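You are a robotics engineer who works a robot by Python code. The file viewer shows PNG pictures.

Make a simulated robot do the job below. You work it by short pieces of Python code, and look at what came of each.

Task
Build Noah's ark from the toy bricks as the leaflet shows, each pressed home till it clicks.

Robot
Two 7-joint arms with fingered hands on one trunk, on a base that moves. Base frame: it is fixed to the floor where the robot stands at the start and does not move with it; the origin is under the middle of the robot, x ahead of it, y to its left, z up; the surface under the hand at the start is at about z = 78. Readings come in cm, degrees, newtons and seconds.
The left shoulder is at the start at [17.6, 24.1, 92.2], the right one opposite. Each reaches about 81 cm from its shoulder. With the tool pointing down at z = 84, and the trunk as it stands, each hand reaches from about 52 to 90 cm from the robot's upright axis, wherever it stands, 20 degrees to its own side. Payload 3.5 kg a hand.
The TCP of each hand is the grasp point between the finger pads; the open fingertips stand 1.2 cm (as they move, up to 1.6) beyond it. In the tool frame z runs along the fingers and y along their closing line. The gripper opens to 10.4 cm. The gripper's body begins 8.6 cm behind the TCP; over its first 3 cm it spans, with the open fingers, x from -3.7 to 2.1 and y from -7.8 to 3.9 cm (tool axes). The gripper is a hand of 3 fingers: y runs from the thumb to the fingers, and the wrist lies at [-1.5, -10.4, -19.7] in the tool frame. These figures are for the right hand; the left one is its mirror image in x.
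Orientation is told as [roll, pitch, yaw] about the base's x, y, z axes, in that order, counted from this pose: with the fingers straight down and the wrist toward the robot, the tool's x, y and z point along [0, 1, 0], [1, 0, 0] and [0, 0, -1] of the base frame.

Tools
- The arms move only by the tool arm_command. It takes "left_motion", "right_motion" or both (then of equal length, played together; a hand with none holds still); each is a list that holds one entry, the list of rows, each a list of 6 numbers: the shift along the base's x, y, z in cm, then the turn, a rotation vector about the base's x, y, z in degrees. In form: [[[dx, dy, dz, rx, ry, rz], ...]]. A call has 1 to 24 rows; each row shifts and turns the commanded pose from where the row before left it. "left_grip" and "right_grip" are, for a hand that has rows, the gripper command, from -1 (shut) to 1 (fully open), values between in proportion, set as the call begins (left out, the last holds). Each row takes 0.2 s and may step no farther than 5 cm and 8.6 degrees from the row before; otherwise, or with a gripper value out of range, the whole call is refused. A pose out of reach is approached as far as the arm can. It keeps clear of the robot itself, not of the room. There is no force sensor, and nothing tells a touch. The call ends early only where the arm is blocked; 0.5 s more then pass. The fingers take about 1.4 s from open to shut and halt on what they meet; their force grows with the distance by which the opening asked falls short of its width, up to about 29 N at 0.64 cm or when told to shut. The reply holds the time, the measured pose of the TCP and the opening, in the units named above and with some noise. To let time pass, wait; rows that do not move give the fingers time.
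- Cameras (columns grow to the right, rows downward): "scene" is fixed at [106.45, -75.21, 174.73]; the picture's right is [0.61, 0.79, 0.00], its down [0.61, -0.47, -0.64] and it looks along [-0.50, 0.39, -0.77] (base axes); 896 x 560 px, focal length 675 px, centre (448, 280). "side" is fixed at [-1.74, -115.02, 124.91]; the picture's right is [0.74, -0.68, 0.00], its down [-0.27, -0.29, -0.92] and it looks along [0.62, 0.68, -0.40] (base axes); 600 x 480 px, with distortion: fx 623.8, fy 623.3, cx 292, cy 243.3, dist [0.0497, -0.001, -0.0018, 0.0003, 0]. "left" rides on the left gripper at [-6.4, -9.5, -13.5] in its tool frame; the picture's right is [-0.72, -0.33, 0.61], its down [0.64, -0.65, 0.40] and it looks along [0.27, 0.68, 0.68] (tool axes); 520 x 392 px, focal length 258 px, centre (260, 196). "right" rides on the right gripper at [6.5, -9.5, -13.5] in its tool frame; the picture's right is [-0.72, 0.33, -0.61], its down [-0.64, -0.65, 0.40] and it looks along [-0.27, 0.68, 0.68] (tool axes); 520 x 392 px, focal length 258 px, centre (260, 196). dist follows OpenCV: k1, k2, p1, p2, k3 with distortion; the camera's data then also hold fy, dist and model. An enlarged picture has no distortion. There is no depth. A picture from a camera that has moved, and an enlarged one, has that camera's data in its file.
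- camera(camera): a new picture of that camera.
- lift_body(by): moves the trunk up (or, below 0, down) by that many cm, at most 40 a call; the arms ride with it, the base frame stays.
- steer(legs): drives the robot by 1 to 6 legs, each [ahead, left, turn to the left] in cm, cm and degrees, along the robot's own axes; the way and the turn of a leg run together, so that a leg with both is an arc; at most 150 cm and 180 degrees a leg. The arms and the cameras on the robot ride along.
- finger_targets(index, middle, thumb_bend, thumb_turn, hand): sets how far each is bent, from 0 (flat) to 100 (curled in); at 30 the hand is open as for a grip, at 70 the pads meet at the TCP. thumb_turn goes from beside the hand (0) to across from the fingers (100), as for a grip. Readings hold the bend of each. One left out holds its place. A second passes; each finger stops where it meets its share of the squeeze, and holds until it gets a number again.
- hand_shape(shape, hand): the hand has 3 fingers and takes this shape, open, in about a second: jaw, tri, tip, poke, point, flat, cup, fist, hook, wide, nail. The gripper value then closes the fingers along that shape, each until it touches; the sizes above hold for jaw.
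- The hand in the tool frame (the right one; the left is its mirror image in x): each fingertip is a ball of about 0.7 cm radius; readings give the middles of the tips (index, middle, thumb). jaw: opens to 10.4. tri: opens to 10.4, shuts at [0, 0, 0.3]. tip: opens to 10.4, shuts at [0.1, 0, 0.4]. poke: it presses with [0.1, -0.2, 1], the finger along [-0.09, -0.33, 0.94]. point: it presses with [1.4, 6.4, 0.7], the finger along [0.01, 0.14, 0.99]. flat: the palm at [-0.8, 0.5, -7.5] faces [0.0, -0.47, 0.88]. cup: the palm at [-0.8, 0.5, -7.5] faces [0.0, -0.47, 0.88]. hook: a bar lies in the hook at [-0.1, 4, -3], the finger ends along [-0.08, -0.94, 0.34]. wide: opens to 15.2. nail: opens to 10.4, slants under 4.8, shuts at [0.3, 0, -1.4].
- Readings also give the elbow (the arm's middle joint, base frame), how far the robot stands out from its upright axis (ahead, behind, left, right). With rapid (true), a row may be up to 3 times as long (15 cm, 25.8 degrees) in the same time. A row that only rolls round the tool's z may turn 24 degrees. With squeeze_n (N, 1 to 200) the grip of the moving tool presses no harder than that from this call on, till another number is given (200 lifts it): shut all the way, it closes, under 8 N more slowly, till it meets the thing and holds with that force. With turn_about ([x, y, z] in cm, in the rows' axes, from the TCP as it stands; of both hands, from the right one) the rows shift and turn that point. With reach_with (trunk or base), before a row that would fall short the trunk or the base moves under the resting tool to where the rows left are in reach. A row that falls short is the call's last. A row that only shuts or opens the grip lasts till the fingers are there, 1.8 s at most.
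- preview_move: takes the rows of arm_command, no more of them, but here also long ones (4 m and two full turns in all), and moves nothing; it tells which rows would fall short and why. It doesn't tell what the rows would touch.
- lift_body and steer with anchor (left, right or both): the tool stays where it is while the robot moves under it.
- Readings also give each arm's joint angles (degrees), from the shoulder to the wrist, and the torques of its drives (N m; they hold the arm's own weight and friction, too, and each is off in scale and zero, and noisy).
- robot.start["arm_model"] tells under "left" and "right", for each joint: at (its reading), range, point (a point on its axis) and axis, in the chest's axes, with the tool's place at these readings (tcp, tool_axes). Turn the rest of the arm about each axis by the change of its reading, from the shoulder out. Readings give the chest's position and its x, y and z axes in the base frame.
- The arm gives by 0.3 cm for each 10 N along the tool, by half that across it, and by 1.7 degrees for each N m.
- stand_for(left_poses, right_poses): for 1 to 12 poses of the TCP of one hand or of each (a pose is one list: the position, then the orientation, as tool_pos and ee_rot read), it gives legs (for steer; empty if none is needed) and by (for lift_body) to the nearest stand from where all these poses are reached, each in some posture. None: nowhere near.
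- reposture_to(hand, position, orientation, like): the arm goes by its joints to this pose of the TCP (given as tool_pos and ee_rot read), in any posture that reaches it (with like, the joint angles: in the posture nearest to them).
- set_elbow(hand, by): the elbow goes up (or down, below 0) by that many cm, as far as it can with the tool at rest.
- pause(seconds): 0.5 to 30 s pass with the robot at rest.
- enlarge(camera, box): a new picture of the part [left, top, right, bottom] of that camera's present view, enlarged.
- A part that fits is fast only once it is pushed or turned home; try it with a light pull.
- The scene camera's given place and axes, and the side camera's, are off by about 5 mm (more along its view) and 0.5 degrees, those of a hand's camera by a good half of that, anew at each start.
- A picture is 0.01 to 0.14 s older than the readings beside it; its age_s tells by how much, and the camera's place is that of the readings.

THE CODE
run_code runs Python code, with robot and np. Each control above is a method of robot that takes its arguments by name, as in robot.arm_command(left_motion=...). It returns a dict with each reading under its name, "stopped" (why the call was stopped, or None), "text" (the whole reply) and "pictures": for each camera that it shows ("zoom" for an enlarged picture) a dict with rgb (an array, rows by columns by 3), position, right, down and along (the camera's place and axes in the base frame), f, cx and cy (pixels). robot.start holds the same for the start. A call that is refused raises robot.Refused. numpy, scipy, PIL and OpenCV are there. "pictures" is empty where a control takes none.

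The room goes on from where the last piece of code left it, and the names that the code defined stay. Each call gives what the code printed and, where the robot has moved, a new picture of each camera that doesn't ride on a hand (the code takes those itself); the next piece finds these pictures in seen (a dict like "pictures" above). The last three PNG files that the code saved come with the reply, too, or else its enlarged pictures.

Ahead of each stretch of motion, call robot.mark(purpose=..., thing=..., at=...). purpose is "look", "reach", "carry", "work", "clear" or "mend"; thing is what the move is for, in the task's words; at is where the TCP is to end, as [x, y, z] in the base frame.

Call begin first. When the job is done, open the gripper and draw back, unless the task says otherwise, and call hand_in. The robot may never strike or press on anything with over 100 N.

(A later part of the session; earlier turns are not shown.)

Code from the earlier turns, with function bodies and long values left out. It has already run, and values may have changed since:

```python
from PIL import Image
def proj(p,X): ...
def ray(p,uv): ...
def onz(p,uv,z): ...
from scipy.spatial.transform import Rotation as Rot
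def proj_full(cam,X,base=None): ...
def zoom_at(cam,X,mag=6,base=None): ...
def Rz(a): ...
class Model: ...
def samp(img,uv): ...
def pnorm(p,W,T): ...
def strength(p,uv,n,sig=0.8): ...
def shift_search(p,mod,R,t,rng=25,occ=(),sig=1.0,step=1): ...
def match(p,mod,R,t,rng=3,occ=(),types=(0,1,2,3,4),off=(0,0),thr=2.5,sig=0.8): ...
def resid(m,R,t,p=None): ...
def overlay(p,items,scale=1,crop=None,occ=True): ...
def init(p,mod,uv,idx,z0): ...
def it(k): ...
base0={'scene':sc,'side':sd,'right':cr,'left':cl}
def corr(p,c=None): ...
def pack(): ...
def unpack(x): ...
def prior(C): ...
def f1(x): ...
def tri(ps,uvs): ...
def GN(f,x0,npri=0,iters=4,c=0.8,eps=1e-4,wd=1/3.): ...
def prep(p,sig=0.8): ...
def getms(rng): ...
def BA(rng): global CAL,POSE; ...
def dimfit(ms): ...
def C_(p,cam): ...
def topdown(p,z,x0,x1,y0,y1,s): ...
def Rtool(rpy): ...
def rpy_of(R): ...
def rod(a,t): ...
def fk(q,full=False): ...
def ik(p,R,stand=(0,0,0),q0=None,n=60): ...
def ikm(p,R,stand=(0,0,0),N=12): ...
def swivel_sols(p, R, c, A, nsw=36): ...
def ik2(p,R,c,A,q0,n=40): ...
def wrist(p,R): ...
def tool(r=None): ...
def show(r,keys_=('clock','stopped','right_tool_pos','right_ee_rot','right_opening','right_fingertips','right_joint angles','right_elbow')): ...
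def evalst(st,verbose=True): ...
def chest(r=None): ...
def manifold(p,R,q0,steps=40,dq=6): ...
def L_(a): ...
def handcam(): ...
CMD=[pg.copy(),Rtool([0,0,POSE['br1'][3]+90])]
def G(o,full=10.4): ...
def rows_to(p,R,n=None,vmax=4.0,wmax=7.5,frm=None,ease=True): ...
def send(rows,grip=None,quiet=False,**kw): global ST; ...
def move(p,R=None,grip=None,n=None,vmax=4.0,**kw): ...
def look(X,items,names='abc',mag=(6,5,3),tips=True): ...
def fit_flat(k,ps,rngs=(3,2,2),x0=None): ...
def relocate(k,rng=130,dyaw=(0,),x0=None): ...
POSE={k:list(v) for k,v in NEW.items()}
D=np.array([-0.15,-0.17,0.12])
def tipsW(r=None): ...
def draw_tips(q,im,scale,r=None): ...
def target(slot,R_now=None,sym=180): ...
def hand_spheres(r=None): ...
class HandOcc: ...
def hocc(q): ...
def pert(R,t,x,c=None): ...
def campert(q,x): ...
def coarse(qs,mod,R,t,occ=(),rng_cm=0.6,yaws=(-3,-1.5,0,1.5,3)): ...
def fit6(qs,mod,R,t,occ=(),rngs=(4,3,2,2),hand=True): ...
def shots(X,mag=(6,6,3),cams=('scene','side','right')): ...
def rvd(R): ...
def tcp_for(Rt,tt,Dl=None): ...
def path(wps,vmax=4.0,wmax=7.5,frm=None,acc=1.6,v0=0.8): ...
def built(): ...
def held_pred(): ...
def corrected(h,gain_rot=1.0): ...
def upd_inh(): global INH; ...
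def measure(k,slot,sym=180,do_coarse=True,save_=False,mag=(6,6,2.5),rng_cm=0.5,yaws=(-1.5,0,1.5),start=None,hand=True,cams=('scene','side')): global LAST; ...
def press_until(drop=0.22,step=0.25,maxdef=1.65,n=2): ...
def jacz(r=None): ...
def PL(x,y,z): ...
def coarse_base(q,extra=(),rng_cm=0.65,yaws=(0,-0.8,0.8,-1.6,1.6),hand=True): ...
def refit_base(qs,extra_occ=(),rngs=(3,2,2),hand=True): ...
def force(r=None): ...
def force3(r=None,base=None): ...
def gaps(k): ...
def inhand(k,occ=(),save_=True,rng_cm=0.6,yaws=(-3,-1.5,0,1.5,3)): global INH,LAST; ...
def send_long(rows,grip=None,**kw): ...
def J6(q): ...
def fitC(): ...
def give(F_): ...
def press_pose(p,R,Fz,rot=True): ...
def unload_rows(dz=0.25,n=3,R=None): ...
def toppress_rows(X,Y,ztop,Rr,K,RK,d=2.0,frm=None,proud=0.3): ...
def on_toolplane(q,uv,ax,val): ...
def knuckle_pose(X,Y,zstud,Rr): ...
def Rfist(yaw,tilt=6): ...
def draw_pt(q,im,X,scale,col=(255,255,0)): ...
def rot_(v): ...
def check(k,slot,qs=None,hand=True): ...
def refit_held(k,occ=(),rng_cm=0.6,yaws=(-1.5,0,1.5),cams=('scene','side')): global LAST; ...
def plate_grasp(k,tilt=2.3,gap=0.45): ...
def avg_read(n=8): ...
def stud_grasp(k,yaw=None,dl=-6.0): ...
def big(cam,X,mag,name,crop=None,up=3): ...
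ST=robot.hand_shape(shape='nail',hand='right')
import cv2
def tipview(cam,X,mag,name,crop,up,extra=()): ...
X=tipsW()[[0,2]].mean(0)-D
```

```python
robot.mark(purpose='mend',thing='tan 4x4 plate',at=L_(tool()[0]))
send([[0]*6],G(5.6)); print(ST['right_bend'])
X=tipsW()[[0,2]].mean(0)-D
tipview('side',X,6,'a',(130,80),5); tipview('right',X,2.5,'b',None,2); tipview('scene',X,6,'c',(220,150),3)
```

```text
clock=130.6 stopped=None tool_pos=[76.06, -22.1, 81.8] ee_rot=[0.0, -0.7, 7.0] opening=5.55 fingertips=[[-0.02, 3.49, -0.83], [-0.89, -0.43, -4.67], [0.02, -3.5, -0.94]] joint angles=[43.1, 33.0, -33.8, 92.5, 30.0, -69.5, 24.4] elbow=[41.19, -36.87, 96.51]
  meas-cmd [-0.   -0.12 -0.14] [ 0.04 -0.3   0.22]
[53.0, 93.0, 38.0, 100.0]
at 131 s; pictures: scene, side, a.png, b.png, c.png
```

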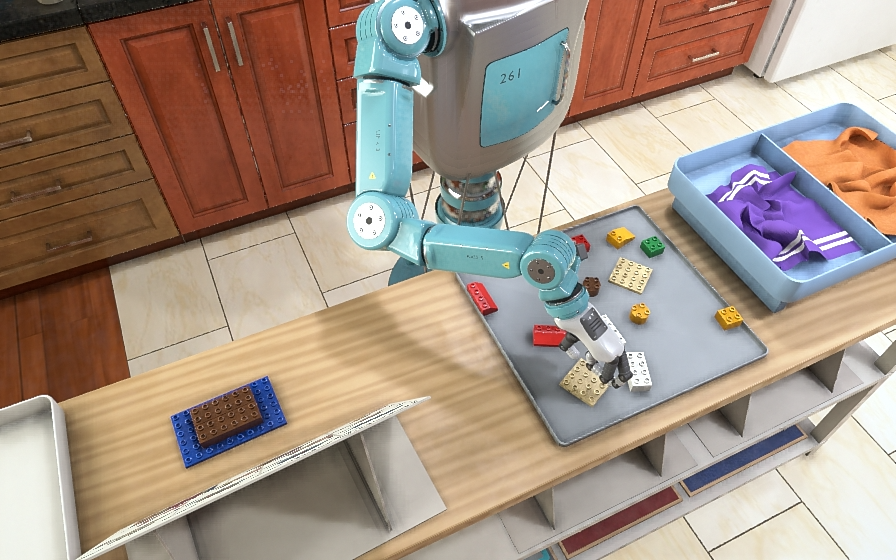

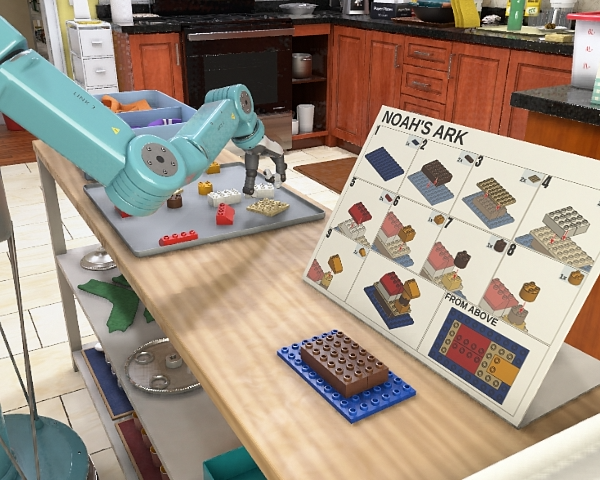

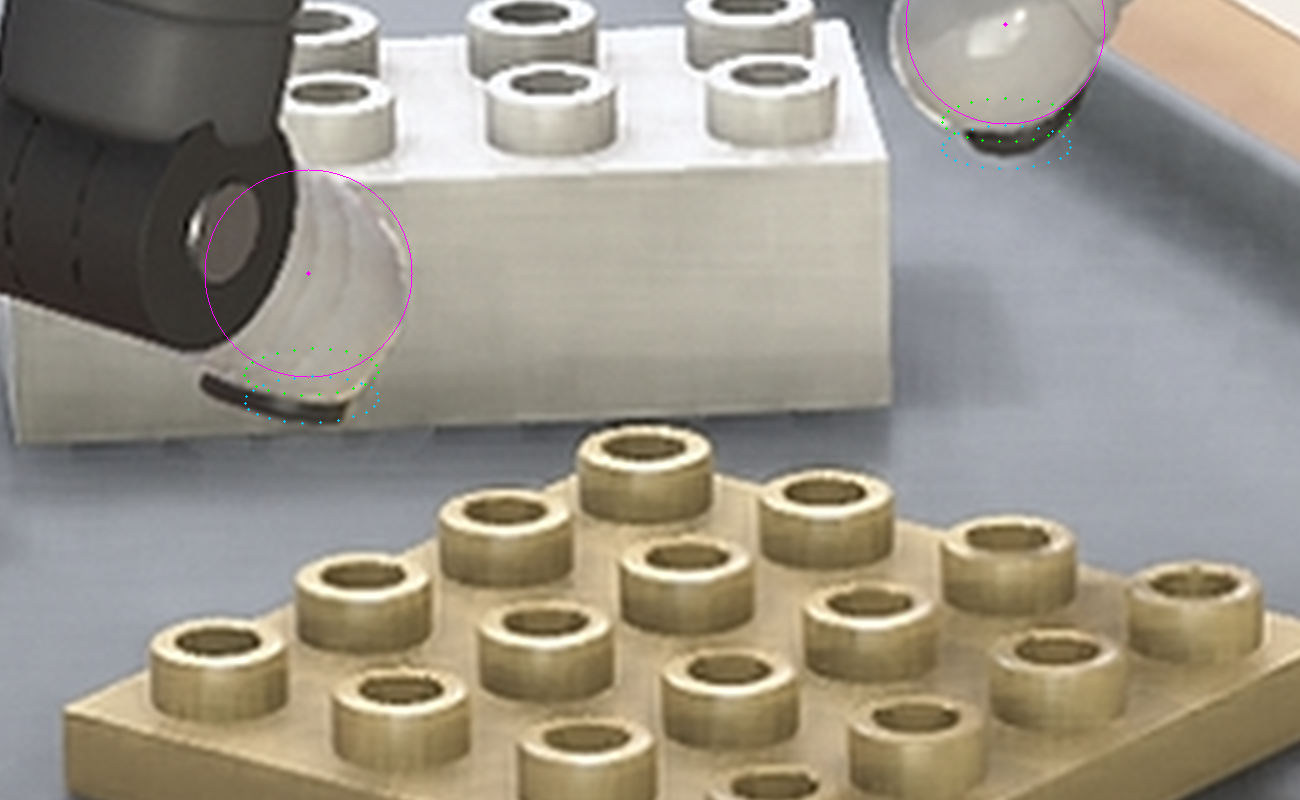

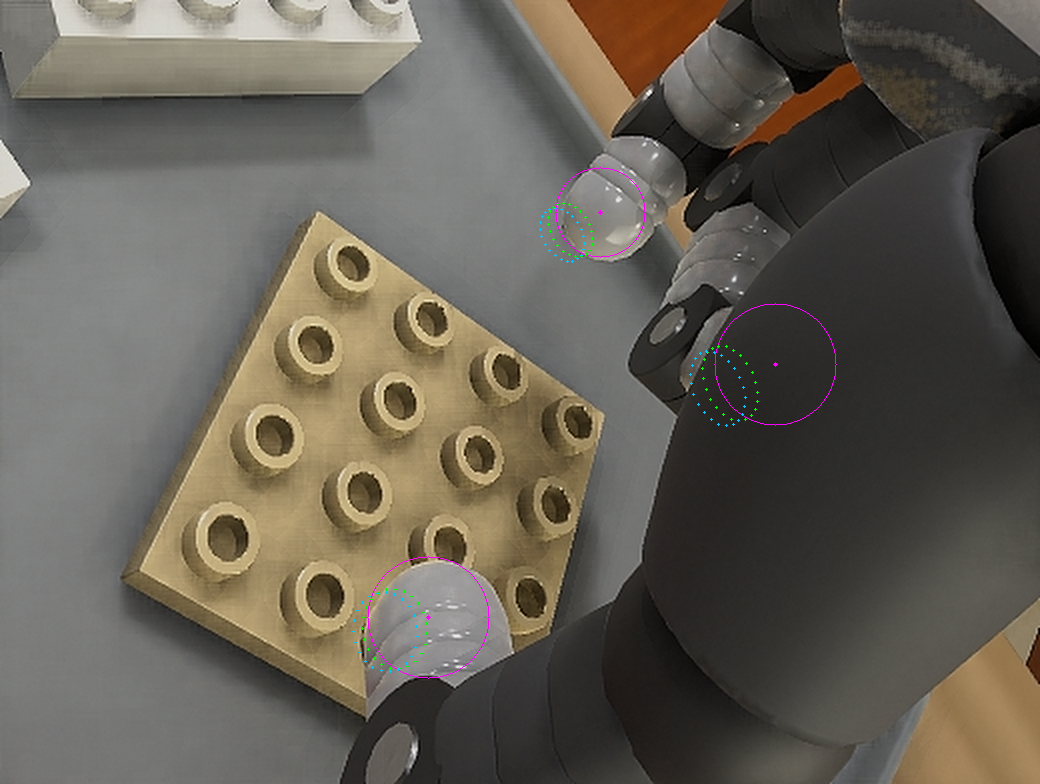

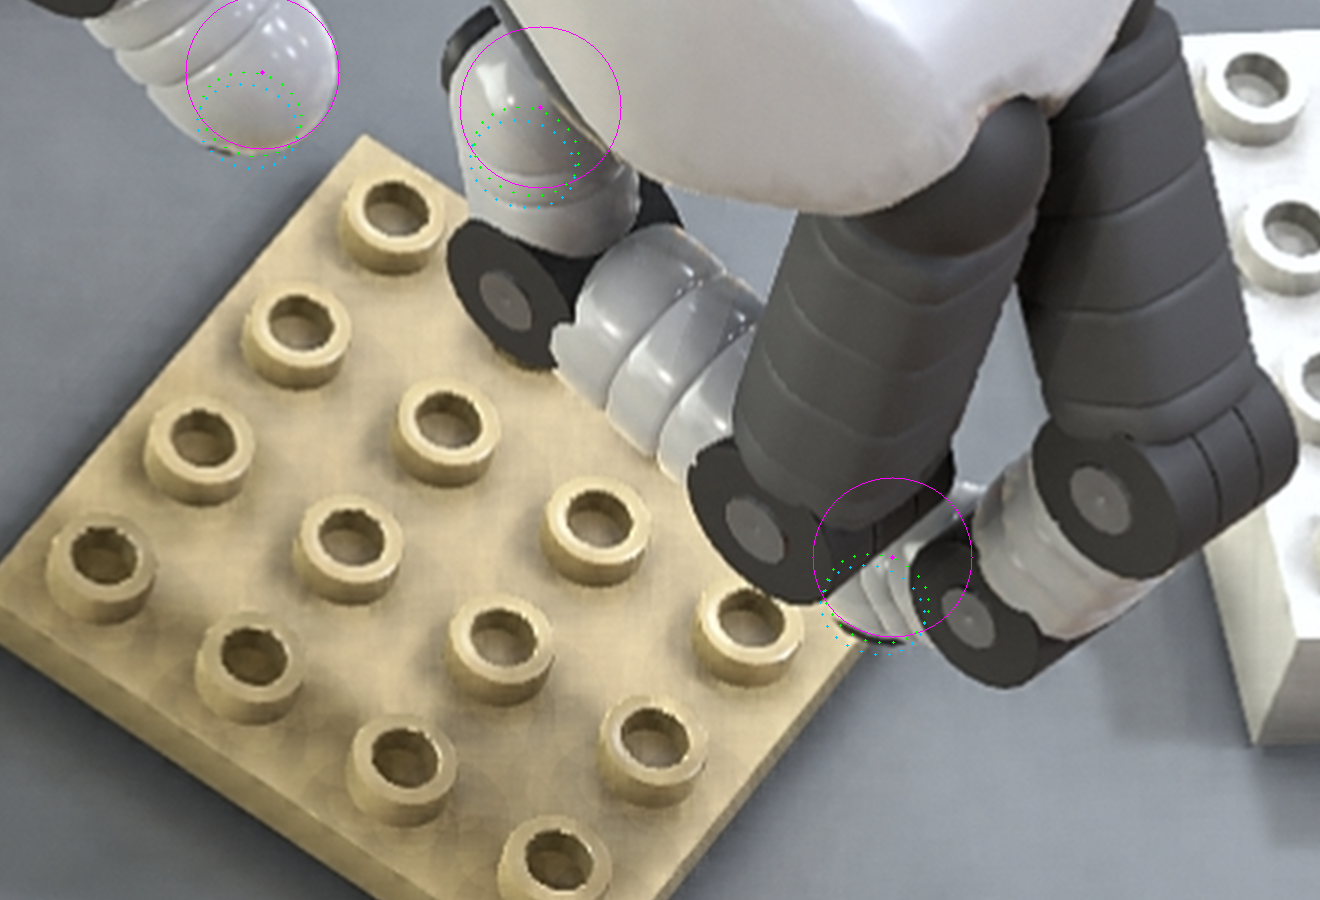

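```python
x,err,sco,pic=relocate('tan1',rng=30,dyaw=(-2,0,2)); print(x,err,sco); POSE['tan1']=x
k='tan1'; c=np.array(POSE[k][:3])+D; Rg=Rtool([0,0.1,POSE[k][3]])
pg=c+Rz(POSE[k][3])@np.array([0.05,-0.05,0.62])
robot.mark(purpose='mend',thing='tan 4x4 plate',at=L_(pg))
off=np.array([0.02,-0.1,-0.08])
rows=path([(pg-off+[0,0,1.3],Rg),(pg-off+[0,0,0.45],Rg)],vmax=0.7,wmax=2.5,acc=0.3,v0=0.3); print(len(rows))
send(rows,G(5.95),squeeze_n=6); gaps(k); t0=np.array(ST['right_joint torques'])
X=np.array(POSE[k][:3])+[0,0,1]
tipview('side',X,6,'a',(150,90),5); tipview('right',X,2.5,'b',None,2); tipview('scene',X,6,'c',(260,170),3)
```

```text
[ 76.19933046 -22.36374819  78.17218859  12.08472844] 0.25266140558239614 4.15276627794481
6
clock=132.1 stopped=None tool_pos=[76.1, -22.56, 79.25] ee_rot=[-0.2, 0.0, 12.1] opening=5.83 fingertips=[[0.02, 3.62, -0.62], [-0.89, -0.43, -4.67], [0.01, -3.7, -0.67]] joint angles=[42.6, 33.5, -34.7, 87.6, 34.3, -64.0, 16.8] elbow=[40.62, -37.2, 96.57]
  meas-cmd [ 0.01 -0.09 -0.19] [-0.17 -0.14  0.02]
tips in brick frame [[3.66, -0.01, 1.58], [-0.39, -0.91, 5.63], [-3.66, -0.02, 1.63]]
at 132 s; pictures: scene, side, a.png, b.png, c.png
```

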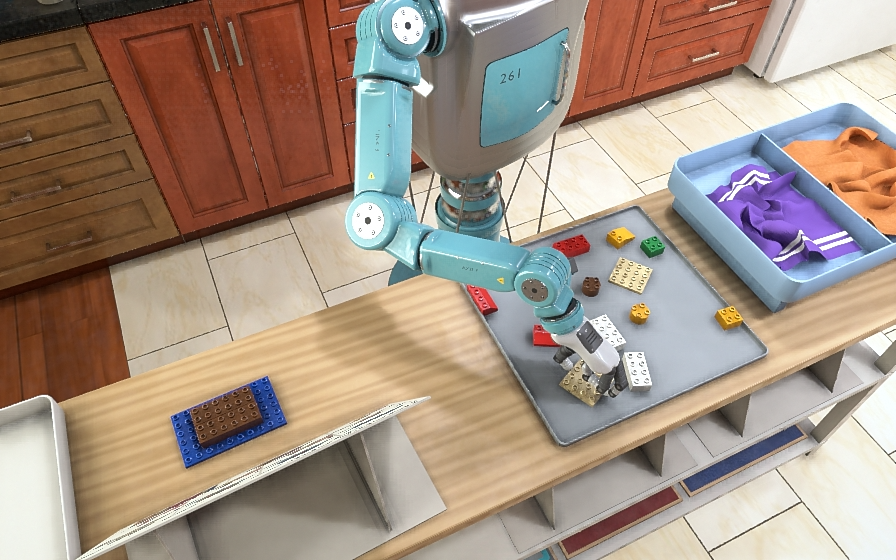

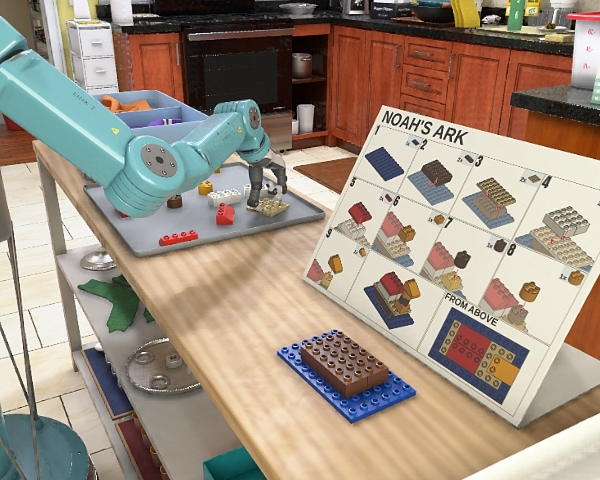

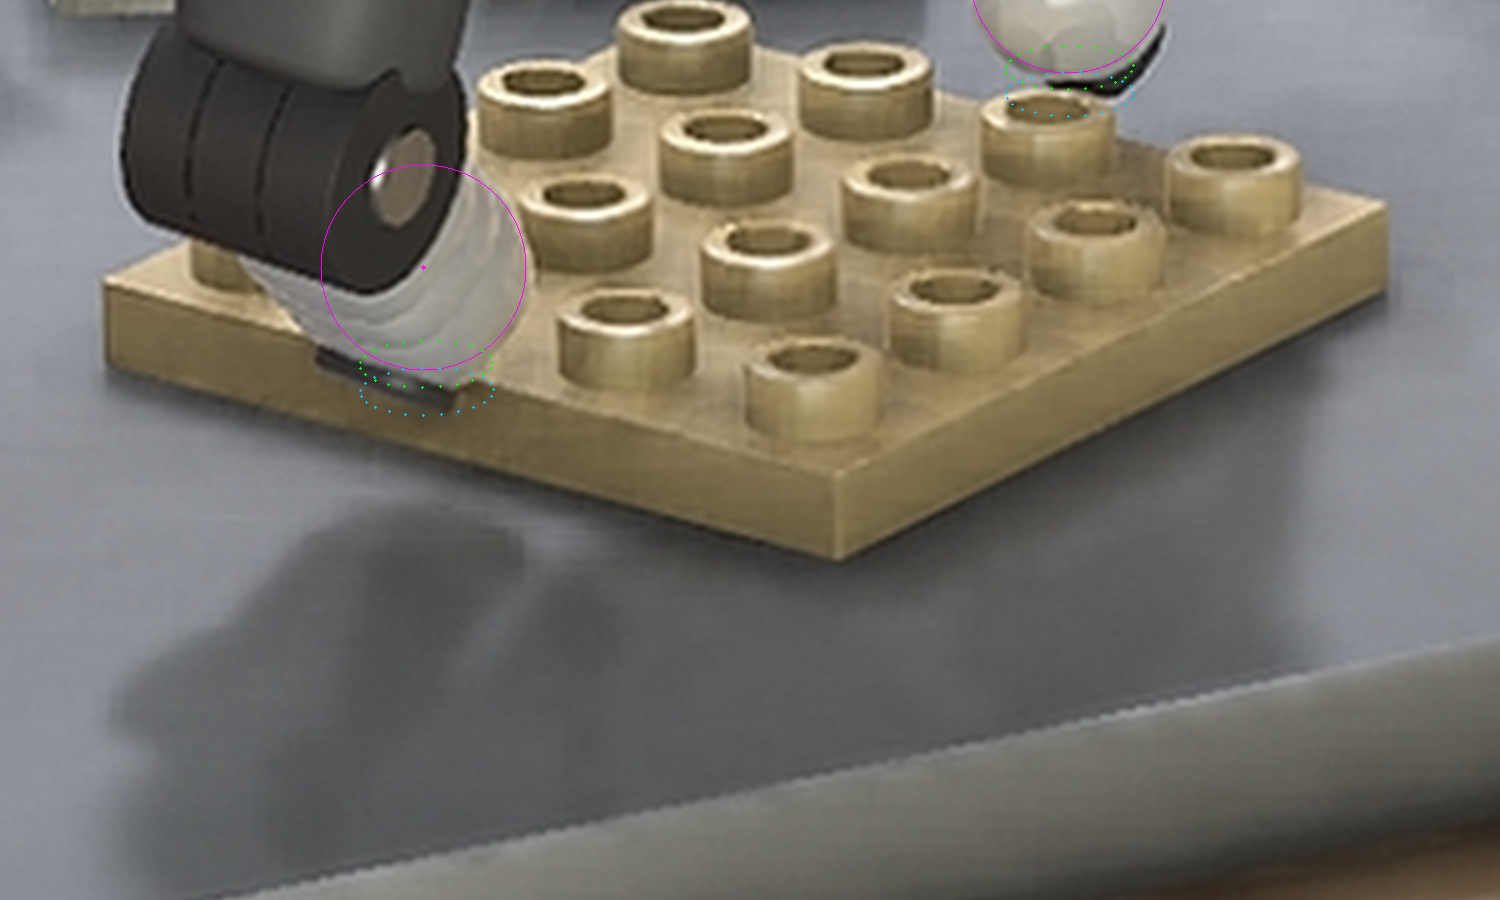

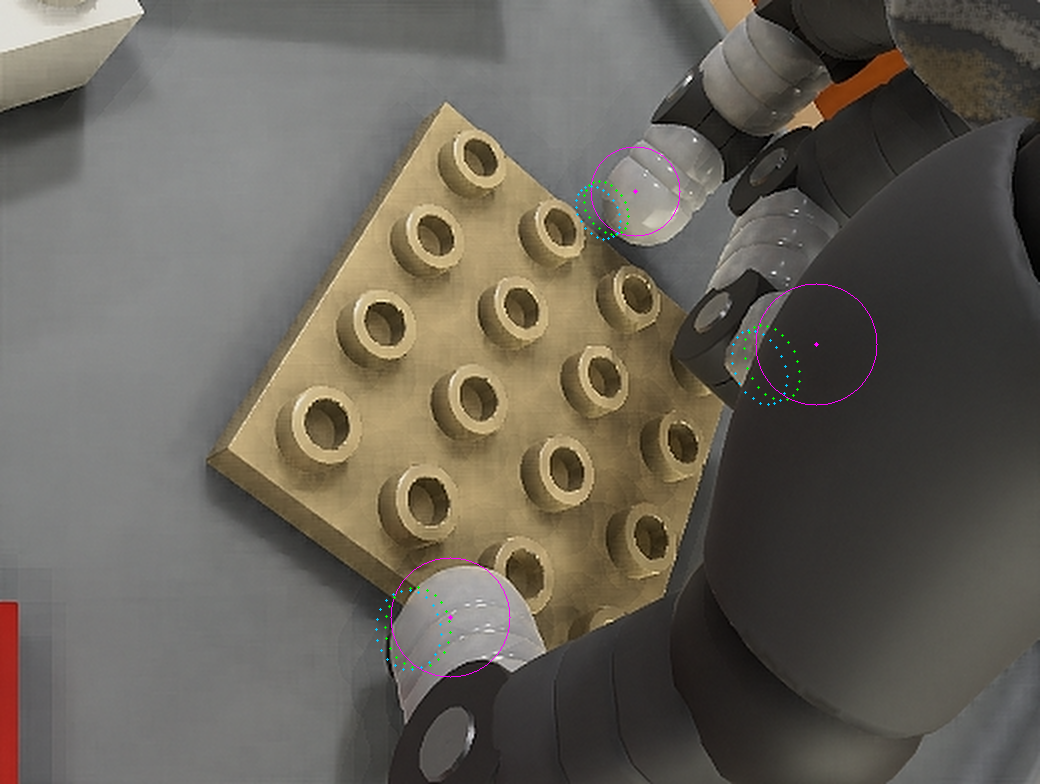

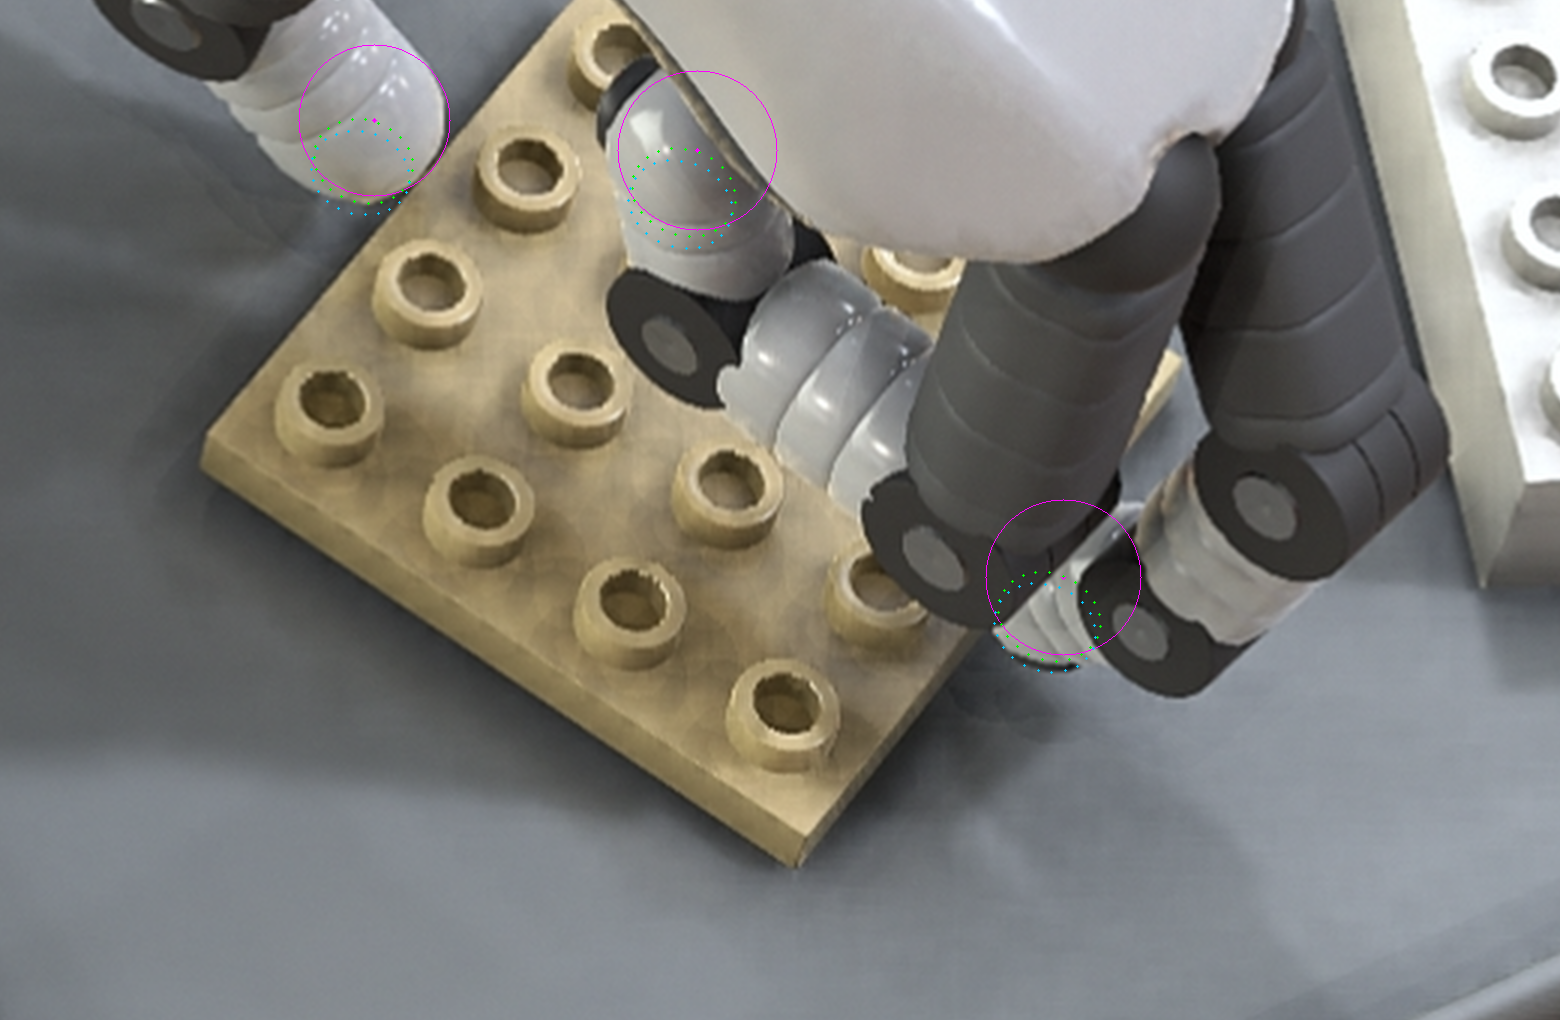

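```python
robot.mark(purpose='reach',thing='tan 4x4 plate',at=L_(pg-[0,0,0.37]))
Rn=Rot.from_rotvec(np.radians([0,0.3,0])).as_matrix()@CMD[1]
send([[0,0,-0.3,0,0,0]]+rows_to(CMD[0]+[-0.12,0.0,-0.85],Rn,n=2,frm=(CMD[0]+[0,0,-0.3],CMD[1]))); gaps(k); print(force3())
send([[0]*6],-1,squeeze_n=6); gaps(k); print(force3())
X=np.array(POSE[k][:3])+[0,0,1]
tipview('side',X,6,'a',(150,90),5); tipview('right',X,2.5,'b',None,2); tipview('scene',X,6,'c',(260,170),3)
```

```text
clock=133.1 stopped=None tool_pos=[76.03, -22.6, 78.72] ee_rot=[0.1, 0.2, 12.0] opening=5.94 fingertips=[[0.01, 3.66, -0.53], [-0.89, -0.43, -4.67], [0.03, -3.72, -0.69]] joint angles=[42.3, 33.1, -34.7, 86.7, 34.3, -63.1, 16.6] elbow=[40.44, -36.96, 96.05]
  meas-cmd [ 0.06 -0.13  0.13] [ 0.08 -0.18 -0.09]
tips in brick frame [[3.63, -0.06, 0.95], [-0.45, -0.96, 5.1], [-3.75, -0.03, 1.13]]
(array([ 0.3, -1. ,  4.2]), array([ 0.08, -0.15,  0.04, -0.03, -0.01, -0.03, -0.03]))
clock=133.9 stopped=None tool_pos=[76.03, -22.58, 78.73] ee_rot=[0.1, 0.3, 12.1] opening=5.9 fingertips=[[0.01, 3.66, -0.65], [-0.87, -0.35, -5.06], [0.06, -3.61, -0.75]] joint angles=[42.3, 33.1, -34.7, 86.7, 34.4, -63.2, 16.5] elbow=[40.41, -36.8, 96.28]
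  meas-cmd [ 0.06 -0.11  0.14] [ 0.06 -0.08  0.01]
tips in brick frame [[3.63, -0.03, 1.07], [-0.35, -0.92, 5.5], [-3.63, 0.02, 1.21]]
(array([-0.9, -0.5,  5.3]), array([ 0.87, -0.23, -0.19, -0.45,  0.13, -0.1 , -0.07]))
at 134 s; pictures: scene, side, a.png, b.png, c.png
```

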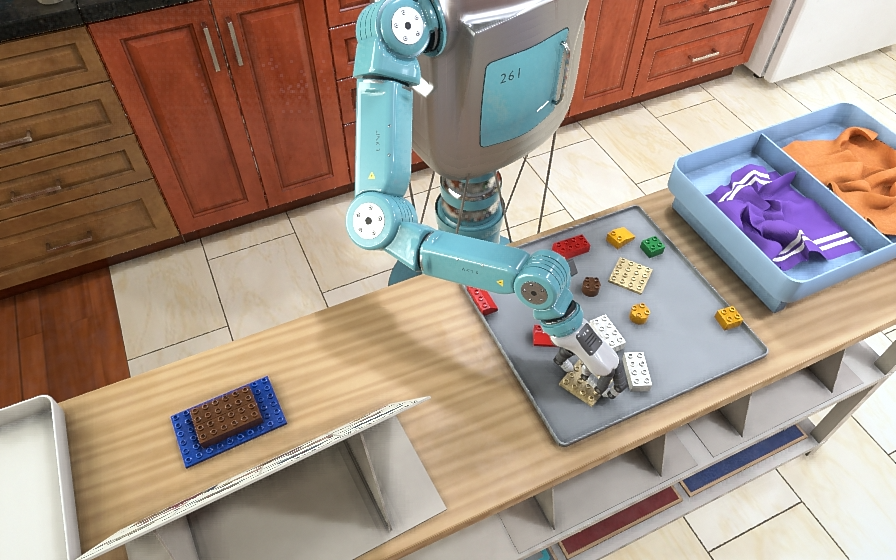

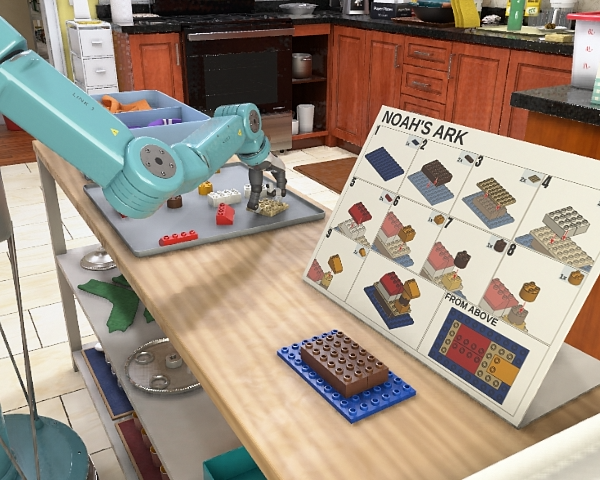

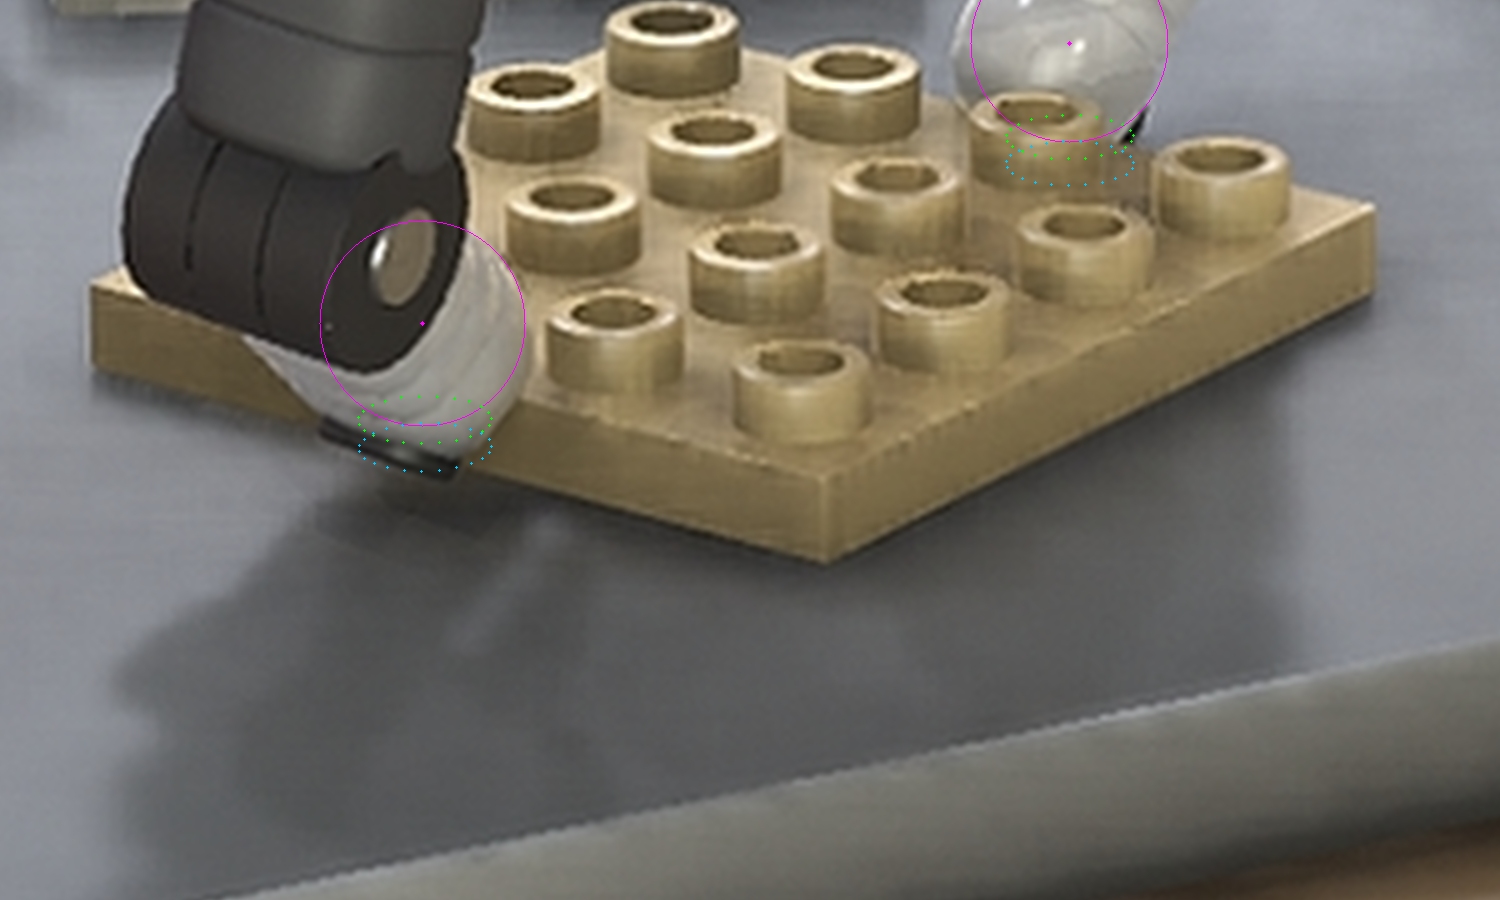

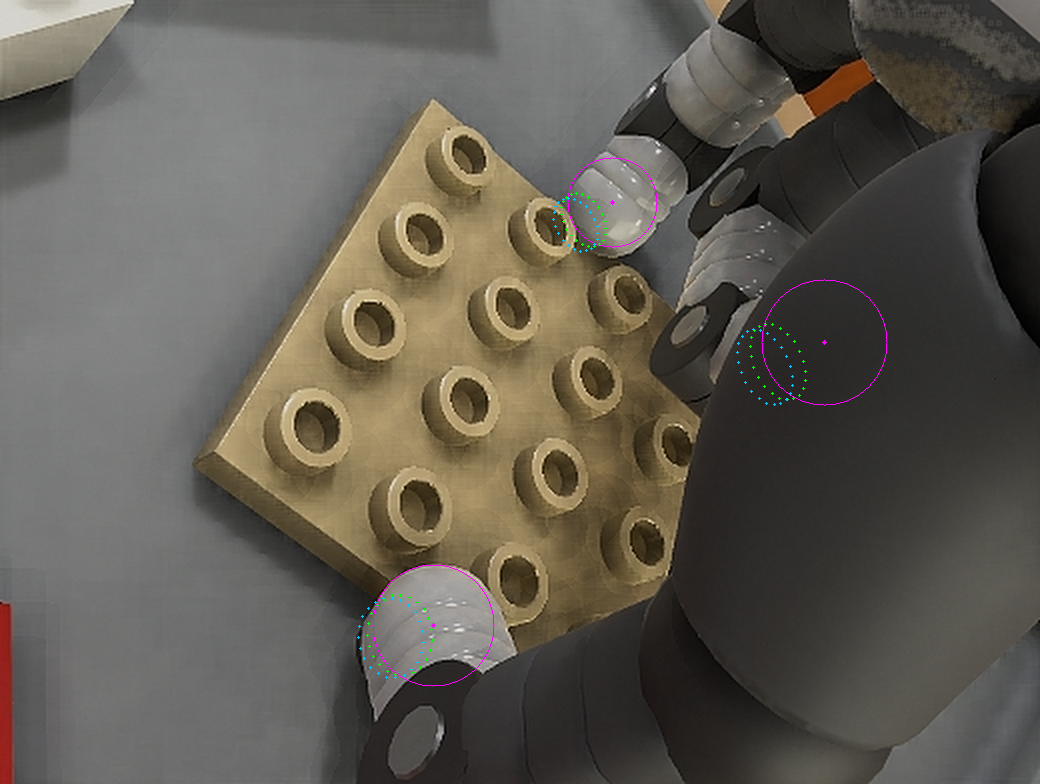

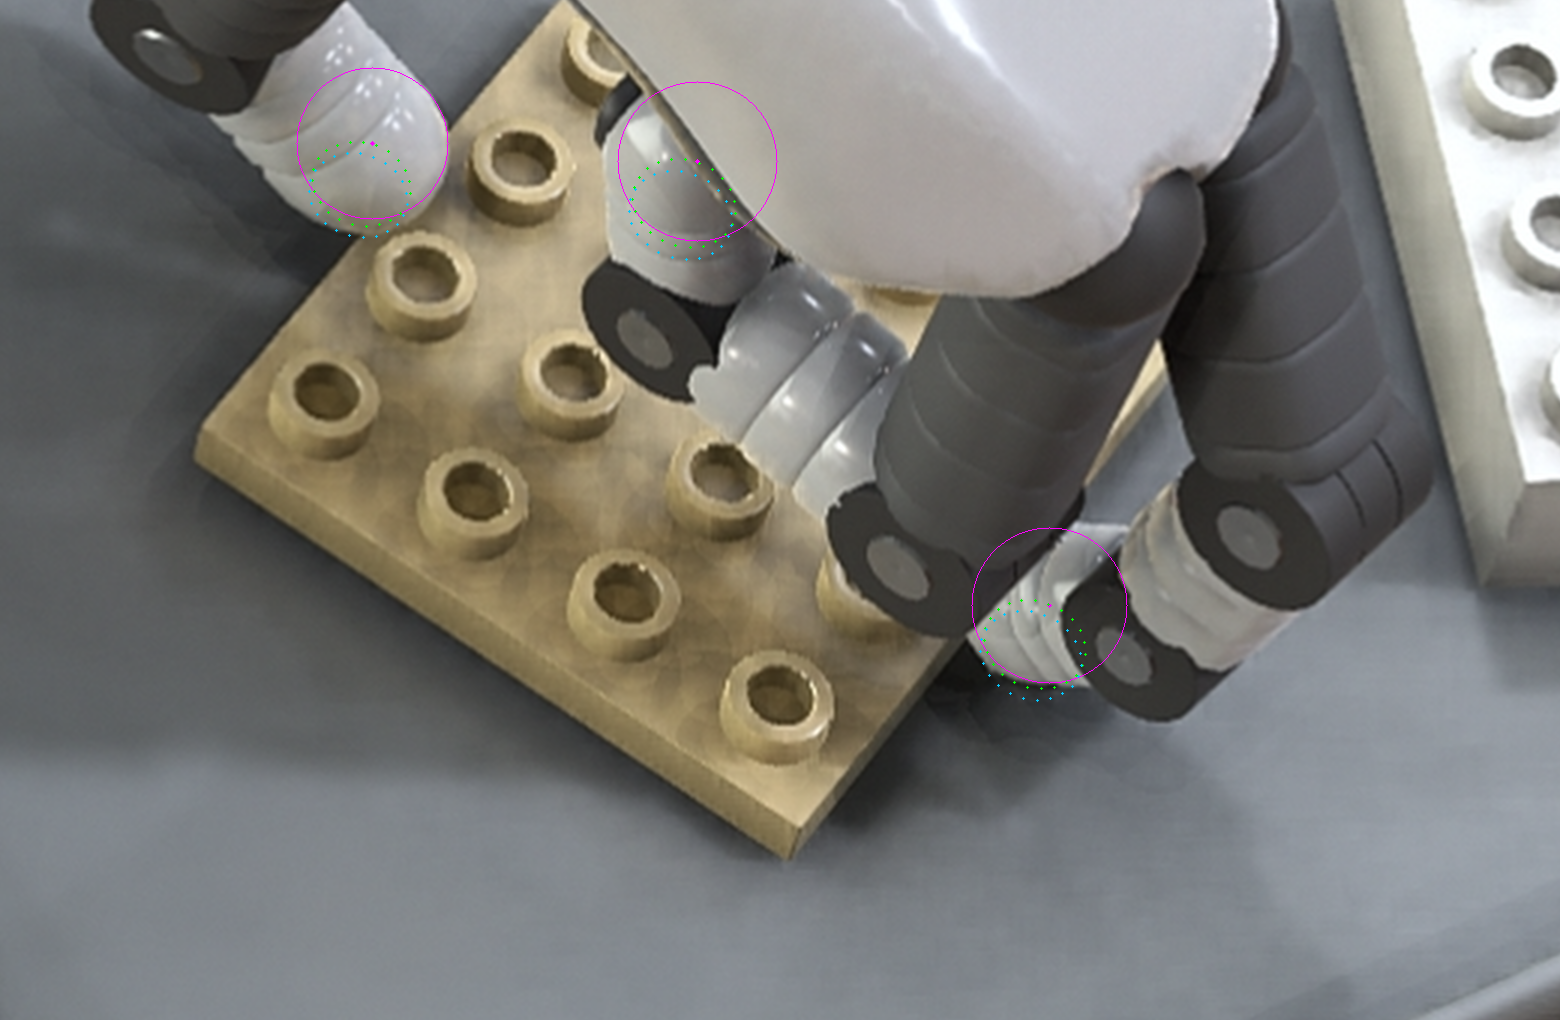

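```python
send([[-0.03,0,-0.17,0,0,0]],quiet=True)
send([[0]*6],G(5.1),squeeze_n=15); gaps(k); print(force3())
X=np.array(POSE[k][:3])+[0,0,1]
tipview('side',X,6,'a',(150,90),5); tipview('right',X,2.5,'b',None,2); tipview('scene',X,6,'c',(260,170),3)
```

```text
clock=135.0 stopped=None tool_pos=[76.05, -22.58, 78.68] ee_rot=[0.2, 0.2, 12.1] opening=5.85 fingertips=[[0.01, 3.66, -0.65], [-0.98, -0.42, -5.4], [-0.03, -3.63, -0.7]] joint angles=[42.3, 33.1, -34.7, 86.5, 34.4, -63.0, 16.5] elbow=[40.41, -36.8, 96.28]
  meas-cmd [ 0.11 -0.11  0.26] [ 0.17 -0.16  0.01]
tips in brick frame [[3.65, -0.04, 1.03], [-0.41, -1.04, 5.79], [-3.64, -0.08, 1.1]]
(array([-0.2, -0.4,  7. ]), array([ 0.78, -0.29, -0.45, -0.26,  0.02, -0.12, -0.06]))
at 135 s; pictures: scene, side, a.png, b.png, c.png
```

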